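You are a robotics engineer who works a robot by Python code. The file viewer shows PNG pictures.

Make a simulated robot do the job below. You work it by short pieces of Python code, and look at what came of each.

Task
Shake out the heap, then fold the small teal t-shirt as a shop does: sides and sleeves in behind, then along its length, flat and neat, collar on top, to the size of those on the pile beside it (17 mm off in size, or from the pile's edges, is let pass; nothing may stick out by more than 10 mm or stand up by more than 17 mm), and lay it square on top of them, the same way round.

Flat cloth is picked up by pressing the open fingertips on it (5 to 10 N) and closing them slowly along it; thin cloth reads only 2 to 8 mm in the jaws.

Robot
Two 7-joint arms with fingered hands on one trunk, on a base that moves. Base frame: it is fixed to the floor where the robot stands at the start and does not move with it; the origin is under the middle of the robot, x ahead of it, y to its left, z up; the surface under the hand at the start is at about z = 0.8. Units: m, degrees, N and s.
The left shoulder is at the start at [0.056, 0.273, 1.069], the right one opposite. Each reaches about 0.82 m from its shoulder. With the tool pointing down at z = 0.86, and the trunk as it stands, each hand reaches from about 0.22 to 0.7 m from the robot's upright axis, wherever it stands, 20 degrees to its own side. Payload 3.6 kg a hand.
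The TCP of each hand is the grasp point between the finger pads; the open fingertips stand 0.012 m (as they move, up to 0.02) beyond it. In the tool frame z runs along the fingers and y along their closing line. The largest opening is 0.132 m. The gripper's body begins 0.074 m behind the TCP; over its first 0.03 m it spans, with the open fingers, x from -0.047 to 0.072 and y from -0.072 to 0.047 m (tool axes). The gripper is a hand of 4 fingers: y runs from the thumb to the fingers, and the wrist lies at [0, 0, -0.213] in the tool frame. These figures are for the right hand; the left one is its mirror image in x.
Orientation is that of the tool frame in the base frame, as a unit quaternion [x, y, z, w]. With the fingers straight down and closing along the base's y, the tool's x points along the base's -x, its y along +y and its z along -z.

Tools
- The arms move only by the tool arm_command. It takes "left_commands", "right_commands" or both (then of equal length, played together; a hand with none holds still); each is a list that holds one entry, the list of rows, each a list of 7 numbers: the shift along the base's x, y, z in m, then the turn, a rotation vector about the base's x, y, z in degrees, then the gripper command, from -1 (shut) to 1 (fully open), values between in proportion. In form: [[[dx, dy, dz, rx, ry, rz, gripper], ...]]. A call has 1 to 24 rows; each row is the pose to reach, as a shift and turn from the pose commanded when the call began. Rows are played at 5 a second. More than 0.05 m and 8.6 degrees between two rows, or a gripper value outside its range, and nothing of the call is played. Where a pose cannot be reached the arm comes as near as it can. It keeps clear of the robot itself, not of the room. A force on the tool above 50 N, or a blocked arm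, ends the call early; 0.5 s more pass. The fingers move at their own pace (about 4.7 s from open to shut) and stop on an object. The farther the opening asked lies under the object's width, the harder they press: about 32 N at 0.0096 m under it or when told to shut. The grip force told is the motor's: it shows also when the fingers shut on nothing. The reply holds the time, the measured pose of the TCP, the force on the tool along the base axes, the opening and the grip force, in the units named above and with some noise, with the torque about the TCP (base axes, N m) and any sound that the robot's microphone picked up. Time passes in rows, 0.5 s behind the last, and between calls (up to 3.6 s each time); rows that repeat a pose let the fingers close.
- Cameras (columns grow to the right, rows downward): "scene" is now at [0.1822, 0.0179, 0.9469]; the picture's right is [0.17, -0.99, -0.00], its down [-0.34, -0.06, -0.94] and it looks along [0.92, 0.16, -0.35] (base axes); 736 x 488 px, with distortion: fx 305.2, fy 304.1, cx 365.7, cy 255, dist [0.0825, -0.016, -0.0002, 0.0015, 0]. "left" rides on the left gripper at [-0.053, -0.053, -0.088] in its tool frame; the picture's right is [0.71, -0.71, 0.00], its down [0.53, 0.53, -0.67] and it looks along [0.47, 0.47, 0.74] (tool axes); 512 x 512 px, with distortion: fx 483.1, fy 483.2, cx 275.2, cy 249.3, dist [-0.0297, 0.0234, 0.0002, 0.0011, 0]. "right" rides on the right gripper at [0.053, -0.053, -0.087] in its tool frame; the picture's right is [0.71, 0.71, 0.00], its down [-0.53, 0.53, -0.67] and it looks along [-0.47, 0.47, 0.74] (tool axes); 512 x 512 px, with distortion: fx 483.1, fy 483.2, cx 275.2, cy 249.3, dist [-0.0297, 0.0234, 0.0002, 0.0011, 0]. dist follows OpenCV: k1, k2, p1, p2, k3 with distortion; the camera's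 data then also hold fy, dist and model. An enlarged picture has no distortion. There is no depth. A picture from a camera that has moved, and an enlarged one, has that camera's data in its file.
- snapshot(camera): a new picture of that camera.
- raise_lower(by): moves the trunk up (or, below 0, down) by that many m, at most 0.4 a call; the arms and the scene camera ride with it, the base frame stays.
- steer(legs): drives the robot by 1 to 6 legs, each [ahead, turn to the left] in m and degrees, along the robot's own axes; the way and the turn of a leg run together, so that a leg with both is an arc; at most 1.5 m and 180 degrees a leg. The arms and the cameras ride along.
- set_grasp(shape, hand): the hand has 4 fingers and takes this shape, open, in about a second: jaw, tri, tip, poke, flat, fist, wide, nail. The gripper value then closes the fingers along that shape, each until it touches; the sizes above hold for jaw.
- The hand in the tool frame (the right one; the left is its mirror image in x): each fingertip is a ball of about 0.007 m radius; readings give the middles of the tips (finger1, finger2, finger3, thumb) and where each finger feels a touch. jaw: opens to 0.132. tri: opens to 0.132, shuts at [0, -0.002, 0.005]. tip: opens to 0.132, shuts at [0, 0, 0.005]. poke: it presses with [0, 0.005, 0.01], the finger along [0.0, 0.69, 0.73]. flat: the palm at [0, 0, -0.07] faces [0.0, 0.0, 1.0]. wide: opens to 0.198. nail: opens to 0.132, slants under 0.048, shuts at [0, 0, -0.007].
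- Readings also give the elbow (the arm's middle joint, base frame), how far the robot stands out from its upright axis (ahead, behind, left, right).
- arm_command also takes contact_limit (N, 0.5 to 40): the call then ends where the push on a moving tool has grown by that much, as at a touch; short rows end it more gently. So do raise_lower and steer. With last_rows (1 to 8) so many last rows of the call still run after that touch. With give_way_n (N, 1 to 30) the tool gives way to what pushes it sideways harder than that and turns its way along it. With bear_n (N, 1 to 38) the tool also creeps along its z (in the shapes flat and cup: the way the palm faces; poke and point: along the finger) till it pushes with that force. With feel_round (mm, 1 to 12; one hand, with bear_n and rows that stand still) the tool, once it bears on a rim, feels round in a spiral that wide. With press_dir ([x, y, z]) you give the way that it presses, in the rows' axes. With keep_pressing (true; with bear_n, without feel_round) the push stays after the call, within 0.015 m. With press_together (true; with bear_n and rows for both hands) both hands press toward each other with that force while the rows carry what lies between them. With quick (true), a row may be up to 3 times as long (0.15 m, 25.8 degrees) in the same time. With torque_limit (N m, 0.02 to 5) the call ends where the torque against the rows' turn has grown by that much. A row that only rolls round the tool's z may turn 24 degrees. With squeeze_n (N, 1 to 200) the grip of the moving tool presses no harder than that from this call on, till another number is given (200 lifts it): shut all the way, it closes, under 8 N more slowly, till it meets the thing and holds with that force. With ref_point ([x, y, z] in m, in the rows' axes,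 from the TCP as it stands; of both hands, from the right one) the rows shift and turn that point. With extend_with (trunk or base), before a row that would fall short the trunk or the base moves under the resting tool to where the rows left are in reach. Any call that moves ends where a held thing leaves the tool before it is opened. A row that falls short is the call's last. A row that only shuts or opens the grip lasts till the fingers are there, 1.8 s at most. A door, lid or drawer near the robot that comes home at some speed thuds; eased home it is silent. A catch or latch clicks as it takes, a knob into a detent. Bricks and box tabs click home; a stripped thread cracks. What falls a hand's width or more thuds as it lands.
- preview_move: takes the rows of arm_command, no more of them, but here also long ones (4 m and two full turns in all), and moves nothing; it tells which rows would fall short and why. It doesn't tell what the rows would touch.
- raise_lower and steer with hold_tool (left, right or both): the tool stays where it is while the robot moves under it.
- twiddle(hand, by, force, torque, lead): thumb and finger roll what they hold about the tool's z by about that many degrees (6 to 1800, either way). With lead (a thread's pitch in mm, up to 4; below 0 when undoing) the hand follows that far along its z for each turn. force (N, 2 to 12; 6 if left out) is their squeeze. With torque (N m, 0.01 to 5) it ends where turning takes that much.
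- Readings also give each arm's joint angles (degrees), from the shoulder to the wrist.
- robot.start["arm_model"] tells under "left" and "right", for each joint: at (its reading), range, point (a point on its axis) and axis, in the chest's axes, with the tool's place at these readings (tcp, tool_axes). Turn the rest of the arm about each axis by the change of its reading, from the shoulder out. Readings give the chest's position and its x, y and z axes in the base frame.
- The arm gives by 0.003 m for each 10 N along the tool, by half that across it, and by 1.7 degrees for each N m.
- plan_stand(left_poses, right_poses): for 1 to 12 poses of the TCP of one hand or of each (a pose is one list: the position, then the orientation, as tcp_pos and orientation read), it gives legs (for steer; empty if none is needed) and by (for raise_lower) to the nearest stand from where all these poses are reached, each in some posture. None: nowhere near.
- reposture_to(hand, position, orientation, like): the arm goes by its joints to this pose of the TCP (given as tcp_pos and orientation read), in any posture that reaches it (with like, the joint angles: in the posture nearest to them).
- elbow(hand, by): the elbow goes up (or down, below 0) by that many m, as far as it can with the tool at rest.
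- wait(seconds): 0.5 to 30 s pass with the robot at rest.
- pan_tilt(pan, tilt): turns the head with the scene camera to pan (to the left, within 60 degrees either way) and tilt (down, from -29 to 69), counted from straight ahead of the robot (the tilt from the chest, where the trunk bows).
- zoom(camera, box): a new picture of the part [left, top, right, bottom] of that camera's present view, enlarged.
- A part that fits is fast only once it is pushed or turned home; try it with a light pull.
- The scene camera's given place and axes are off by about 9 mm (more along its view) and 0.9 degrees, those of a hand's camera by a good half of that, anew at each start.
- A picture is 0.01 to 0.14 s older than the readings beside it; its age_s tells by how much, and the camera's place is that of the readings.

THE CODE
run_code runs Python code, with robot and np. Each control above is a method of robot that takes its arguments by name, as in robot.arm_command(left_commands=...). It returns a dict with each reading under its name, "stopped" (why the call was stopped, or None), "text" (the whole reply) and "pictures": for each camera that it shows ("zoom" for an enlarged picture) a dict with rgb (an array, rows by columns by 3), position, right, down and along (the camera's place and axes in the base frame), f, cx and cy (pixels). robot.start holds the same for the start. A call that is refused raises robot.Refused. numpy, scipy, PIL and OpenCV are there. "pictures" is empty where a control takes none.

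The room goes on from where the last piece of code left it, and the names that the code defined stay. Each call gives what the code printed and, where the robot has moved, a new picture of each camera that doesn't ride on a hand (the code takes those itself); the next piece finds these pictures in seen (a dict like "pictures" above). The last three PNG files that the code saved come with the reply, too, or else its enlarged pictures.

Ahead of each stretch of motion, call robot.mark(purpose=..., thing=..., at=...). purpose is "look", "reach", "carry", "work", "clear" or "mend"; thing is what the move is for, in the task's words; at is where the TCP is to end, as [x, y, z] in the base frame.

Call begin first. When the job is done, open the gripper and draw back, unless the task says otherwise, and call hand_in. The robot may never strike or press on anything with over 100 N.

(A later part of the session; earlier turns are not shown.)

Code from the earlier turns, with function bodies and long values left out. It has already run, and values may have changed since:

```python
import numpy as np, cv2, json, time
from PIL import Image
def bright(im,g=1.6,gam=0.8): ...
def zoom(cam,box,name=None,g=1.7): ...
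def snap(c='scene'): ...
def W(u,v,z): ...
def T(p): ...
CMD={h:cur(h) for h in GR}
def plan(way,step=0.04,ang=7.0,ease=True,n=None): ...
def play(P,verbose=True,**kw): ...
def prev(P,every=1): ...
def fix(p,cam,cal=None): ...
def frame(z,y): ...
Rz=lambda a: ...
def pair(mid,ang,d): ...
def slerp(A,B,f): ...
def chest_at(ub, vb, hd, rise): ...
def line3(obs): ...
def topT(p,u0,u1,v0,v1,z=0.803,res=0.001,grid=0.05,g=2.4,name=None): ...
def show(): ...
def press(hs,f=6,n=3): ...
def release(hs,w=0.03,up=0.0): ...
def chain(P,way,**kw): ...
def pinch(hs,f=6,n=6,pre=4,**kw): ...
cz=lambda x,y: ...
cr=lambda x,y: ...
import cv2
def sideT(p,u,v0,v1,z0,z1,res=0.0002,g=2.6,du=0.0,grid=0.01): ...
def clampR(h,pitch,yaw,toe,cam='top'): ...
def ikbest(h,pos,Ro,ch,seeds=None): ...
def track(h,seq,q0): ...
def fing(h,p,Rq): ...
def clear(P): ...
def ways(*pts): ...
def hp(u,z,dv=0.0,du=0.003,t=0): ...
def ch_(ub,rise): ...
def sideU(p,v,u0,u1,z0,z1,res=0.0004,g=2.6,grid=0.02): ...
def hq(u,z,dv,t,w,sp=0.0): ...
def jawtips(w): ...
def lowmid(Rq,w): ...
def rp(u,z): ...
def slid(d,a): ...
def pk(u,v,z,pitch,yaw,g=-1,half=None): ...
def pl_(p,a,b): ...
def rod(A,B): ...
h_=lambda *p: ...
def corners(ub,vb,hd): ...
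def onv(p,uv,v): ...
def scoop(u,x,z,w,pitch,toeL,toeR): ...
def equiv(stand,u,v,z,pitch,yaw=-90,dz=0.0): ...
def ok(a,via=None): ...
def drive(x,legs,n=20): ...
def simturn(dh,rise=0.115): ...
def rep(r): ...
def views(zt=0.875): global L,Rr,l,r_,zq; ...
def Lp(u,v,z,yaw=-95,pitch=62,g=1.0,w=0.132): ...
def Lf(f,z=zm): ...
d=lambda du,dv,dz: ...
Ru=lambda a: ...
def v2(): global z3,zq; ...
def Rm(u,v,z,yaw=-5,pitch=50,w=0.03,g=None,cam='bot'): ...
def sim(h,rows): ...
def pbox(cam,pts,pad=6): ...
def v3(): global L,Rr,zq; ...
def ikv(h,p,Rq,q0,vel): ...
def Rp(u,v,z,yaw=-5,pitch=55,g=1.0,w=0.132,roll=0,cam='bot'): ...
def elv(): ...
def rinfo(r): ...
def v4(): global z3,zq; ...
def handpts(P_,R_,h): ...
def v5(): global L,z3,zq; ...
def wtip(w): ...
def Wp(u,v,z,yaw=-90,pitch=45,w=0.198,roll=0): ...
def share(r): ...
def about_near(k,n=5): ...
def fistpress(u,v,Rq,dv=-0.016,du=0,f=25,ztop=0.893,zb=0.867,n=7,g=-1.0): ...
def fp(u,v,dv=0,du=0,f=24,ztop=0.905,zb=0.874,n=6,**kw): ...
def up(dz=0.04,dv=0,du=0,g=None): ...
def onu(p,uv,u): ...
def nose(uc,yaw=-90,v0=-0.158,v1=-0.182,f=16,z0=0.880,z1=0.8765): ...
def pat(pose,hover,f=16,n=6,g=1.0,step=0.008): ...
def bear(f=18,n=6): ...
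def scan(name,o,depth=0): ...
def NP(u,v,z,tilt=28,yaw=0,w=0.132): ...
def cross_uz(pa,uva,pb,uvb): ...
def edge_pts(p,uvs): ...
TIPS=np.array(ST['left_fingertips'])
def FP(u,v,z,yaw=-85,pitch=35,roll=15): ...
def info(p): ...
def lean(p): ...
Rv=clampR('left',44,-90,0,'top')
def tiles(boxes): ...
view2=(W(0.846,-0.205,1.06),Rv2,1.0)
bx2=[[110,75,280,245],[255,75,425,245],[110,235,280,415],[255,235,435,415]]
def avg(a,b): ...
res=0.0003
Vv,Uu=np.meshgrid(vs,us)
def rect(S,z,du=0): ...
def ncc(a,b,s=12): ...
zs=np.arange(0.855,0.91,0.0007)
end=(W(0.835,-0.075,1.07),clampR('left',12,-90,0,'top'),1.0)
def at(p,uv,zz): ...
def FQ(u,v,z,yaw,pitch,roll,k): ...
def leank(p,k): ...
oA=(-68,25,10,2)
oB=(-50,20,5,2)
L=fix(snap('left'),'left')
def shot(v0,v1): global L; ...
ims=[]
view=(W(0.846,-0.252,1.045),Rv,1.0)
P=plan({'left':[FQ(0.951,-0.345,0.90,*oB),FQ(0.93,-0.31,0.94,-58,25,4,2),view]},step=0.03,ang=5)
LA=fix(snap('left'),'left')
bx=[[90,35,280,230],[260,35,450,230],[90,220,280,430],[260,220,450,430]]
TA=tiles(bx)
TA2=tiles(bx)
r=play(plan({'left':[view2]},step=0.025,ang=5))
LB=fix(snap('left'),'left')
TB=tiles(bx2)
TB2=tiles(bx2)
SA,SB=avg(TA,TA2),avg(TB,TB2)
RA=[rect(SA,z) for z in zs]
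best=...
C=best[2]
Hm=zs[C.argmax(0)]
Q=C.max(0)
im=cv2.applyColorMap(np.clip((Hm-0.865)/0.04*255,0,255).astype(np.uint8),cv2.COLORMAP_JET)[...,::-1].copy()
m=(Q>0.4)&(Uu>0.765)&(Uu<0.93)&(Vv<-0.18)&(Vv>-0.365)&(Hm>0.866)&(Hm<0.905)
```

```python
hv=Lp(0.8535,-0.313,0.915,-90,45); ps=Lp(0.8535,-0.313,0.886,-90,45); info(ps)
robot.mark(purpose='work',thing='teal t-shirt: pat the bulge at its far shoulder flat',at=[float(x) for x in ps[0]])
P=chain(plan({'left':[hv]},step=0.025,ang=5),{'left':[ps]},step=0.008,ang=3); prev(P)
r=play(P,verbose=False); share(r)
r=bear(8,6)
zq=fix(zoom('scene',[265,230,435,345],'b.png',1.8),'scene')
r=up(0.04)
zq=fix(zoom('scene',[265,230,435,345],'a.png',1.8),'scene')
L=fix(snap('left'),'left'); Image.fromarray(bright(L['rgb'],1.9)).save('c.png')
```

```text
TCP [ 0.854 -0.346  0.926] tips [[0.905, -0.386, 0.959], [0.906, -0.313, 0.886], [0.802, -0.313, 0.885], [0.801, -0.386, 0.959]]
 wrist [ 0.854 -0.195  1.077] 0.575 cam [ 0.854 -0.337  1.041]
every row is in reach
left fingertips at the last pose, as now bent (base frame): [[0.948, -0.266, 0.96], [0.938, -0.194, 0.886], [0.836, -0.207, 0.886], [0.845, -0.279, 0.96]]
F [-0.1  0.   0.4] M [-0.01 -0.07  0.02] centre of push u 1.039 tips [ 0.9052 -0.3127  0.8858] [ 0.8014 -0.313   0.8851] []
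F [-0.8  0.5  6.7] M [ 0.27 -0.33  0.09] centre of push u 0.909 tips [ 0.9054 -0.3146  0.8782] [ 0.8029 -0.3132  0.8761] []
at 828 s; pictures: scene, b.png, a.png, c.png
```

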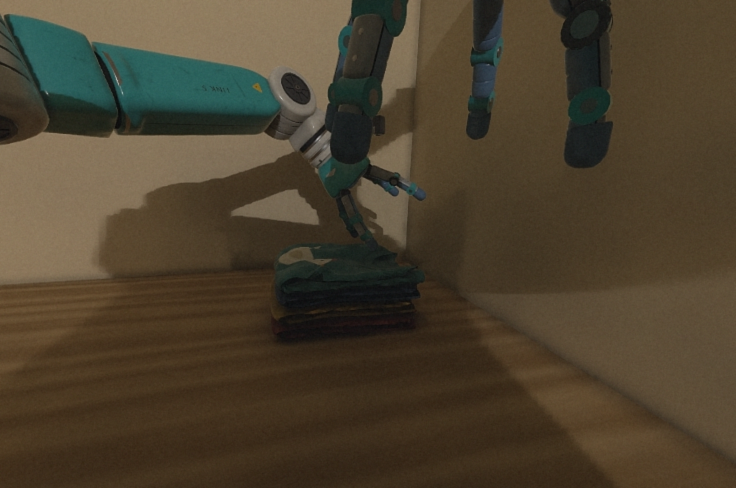

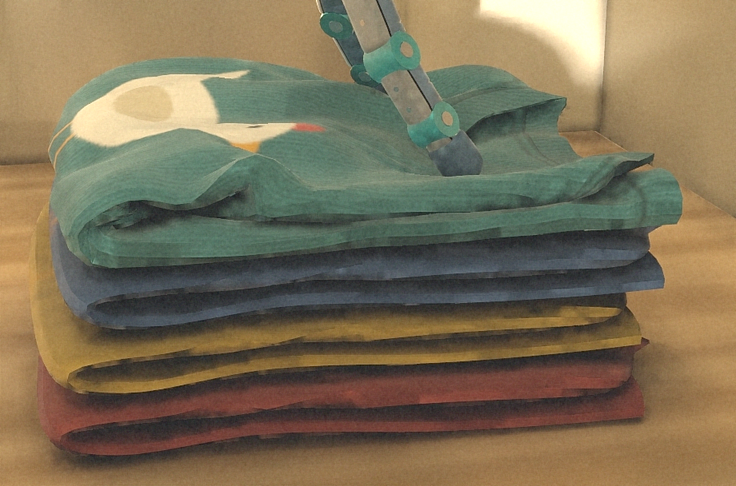

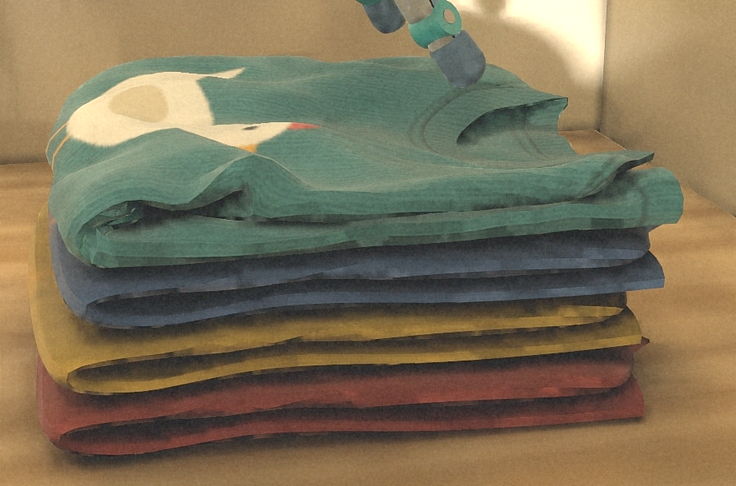

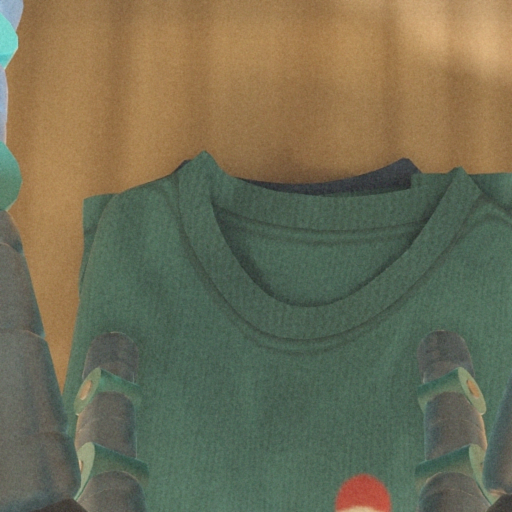

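```python
hv=Lp(0.832,-0.222,0.915,-90,45); ps=Lp(0.832,-0.222,0.886,-90,45); info(ps)
robot.mark(purpose='work',thing='teal t-shirt: pat the ridges near its fold flat',at=[float(x) for x in ps[0]])
P=chain(plan({'left':[hv]},step=0.025,ang=5),{'left':[ps]},step=0.008,ang=3)
r=play(P,verbose=False); share(r)
r=bear(12,6)
robot.mark(purpose='clear',thing='teal t-shirt',at=[float(x) for x in view2[0]])
p,R_=CMD['left']
r=play(plan({'left':[(p+d(0,0,0.035),R_,1.0),view]},step=0.022,ang=5),verbose=False)
def measure_out():
    global LA,LB,TA,TA2,TB,TB2,Hm,Q,zq
    LA=fix(snap('left'),'left'); TA=tiles(bx); TA2=tiles(bx)
    r=play(plan({'left':[view2]},step=0.025,ang=5),verbose=False)
    LB=fix(snap('left'),'left'); TB=tiles(bx2); TB2=tiles(bx2)
    topT(LA,0.725,0.965,-0.41,-0.15,z=0.875,res=0.0003,grid=0.01,g=1.9,name='b.png')
    zq=fix(zoom('scene',[265,230,435,345],'a.png',1.8),'scene')
    SA,SB=avg(TA,TA2),avg(TB,TB2)
    RA=[rect(SA,z) for z in zs]
    best=None
    for du in (0.0004,0.0007,0.001,0.0013,0.0016):
        C=np.array([ncc(a,rect(SB,z,du)) for a,z in zip(RA,zs)])
        sc=C.max(0)[100:600,100:650].mean(); print(du,sc)
        if best is None or sc>best[0]: best=(sc,du,C)
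    C=best[2]; Hm=zs[C.argmax(0)]; Q=C.max(0)
    im=cv2.applyColorMap(np.clip((Hm-0.865)/0.04*255,0,255).astype(np.uint8),cv2.COLORMAP_JET)[...,::-1].copy(); im[Q<0.25]=0
    for u in np.arange(0.76,0.945,0.02):
        for v in np.arange(-0.18,-0.38,-0.02):
            i=int((0.955-u)/res); j=int((-0.16-v)/res)
            if Q[i,j]>0.25: cv2.putText(im,'%d'%round(Hm[i,j]*1000-800),(j-8,i+4),0,0.45,(0,0,0),1)
    Image.fromarray(im).save('c.png')
    m=(Q>0.4)&(Uu>0.765)&(Uu<0.93)&(Vv<-0.18)&(Vv>-0.365)&(Hm>0.866)&(Hm<0.905)
    print('top heights pct',np.round(np.percentile(Hm[m],[5,50,95,99.8]),4))
measure_out()
```

```text
TCP [ 0.832 -0.255  0.926] tips [[0.884, -0.295, 0.959], [0.884, -0.222, 0.886], [0.78, -0.222, 0.885], [0.78, -0.295, 0.959]]
 wrist [ 0.832 -0.104  1.077] 0.512 cam [ 0.832 -0.246  1.041]
F [-0.5  0.3  1.1] M [ 0.07 -0.08  0.06] centre of push u 0.924 tips [ 0.8829 -0.222   0.8865] [ 0.7799 -0.2227  0.8852] []
F [ 0.5  0.3 10.2] M [ 0.36 -0.02 -0.03] centre of push u 0.83 tips [ 0.8827 -0.2208  0.8779] [ 0.7811 -0.2219  0.877 ] []
0.0004 0.42656255
0.0007 0.5240428
0.001 0.65993106
0.0013 0.65373623
0.0016 0.5279692
top heights pct [0.8739 0.8872 0.8935 0.9033]
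at 835 s; pictures: scene, b.png, a.png, c.png
```

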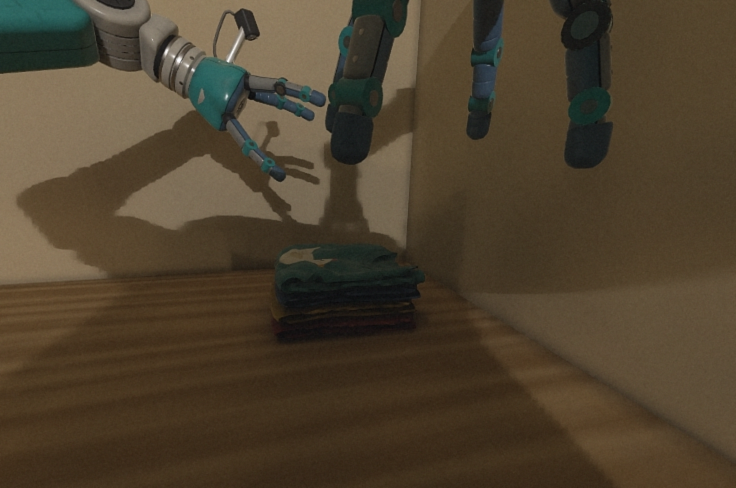

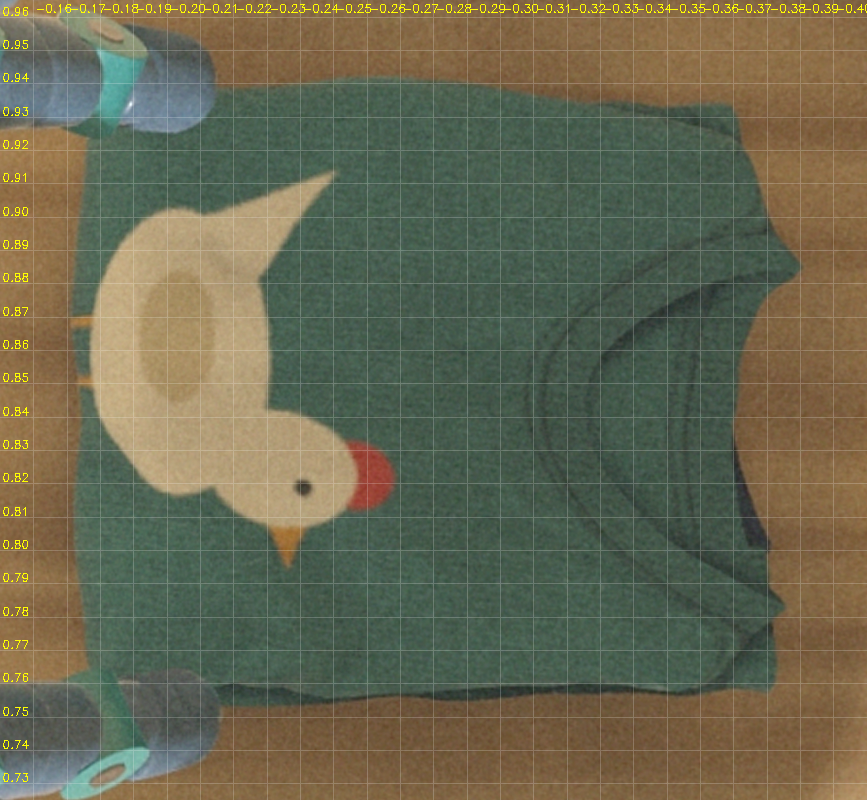

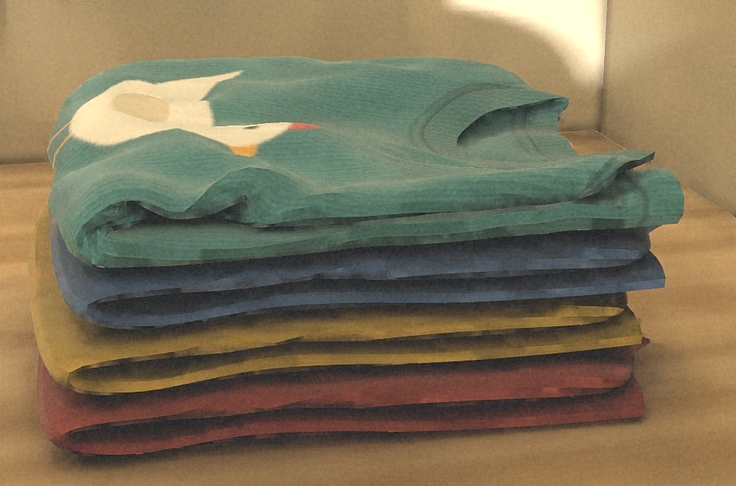

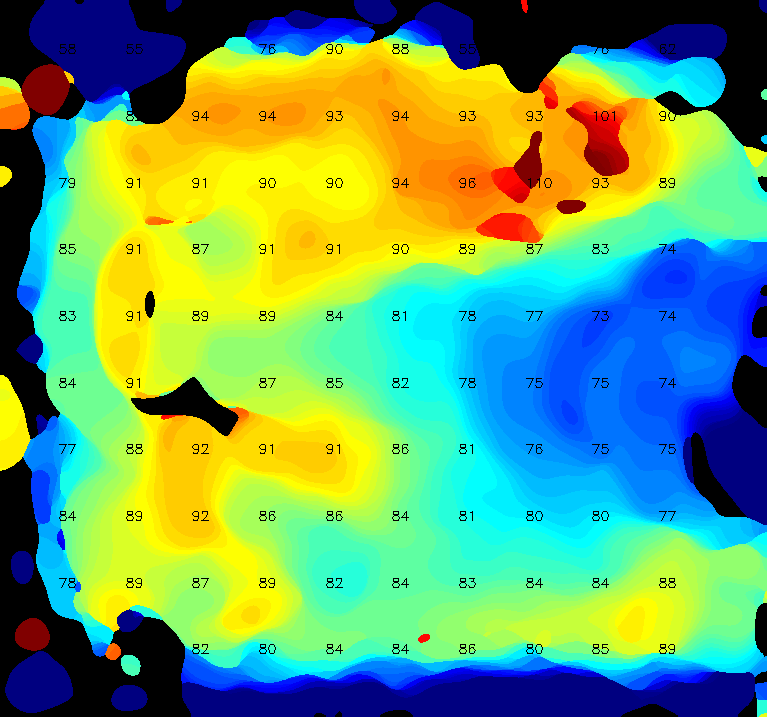

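```python
robot.mark(purpose='clear',thing='teal t-shirt',at=[float(x) for x in end[0]])
r=play(plan({'left':[end]},step=0.03,ang=5))
LC=fix(snap('left'),'left')
Z3=fix(zoom('left',[110,80,400,370],'b.png',2.0),'left')
topT(Z3,0.725,0.965,-0.41,-0.15,z=0.872,res=0.0003,grid=0.01,g=1.9,name='c.png')
zq=fix(zoom('scene',[245,215,455,355],'a.png',1.7),'scene')
```

```text
t=836.6 stopped=None
 left T=[ 0.8348 -0.075   1.0697] F=[-0.5, -0.1, 0.1] w=0.1319 gf=0.0 q=[39.7, 65.8, -14.1, 88.6, -48.5, 57.7, -100.3] elbowT=[0.61 0.29 1.02]
 right T=[ 0.5452 -0.2617  1.0401] F=[0.2, 0.4, -0.4] w=0.1319 gf=0.1 q=[153.1, 29.3, -117.9, 107.9, 138.3, -47.0, 15.5] elbowT=[ 0.3  -0.42  1.39]
 > left joints allow a turn about the tool's z of: [80.0, -320.0]
 chest [ 0.218 -0.125  1.094]
at 837 s; pictures: scene, b.png, c.png, a.png
```

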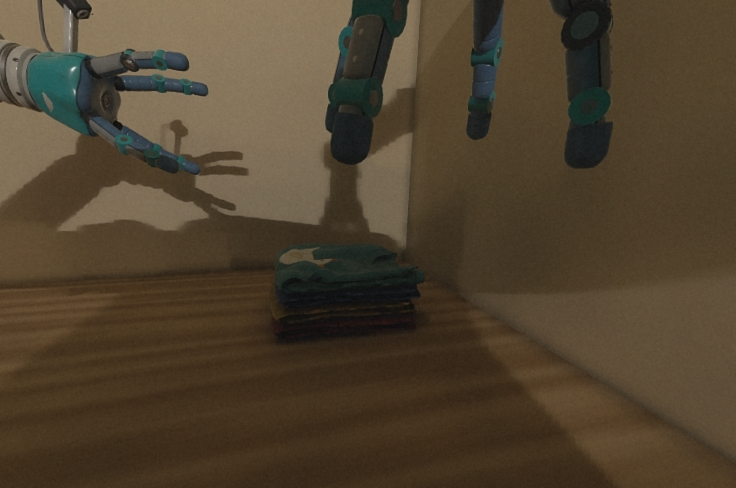

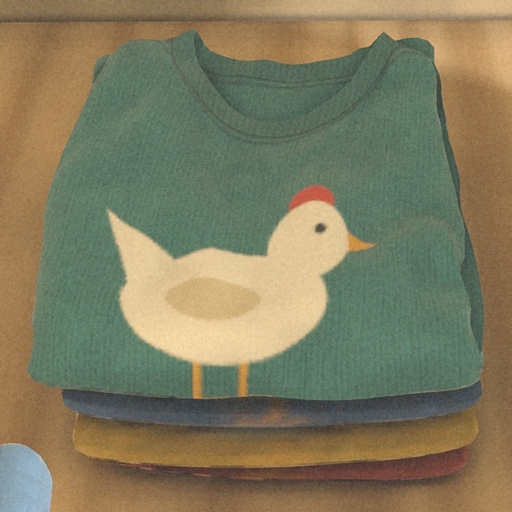

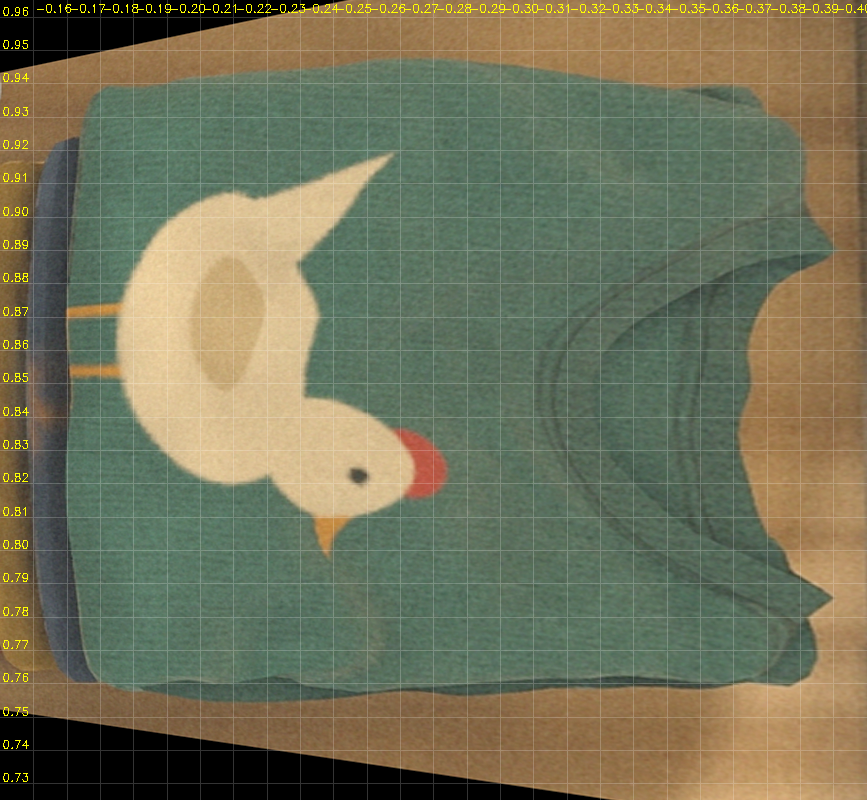

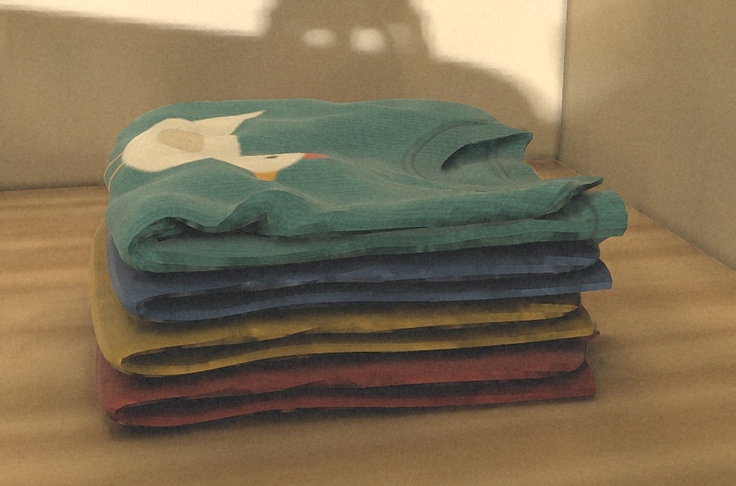

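Request:
hand_in()

```text
Handed in.
```

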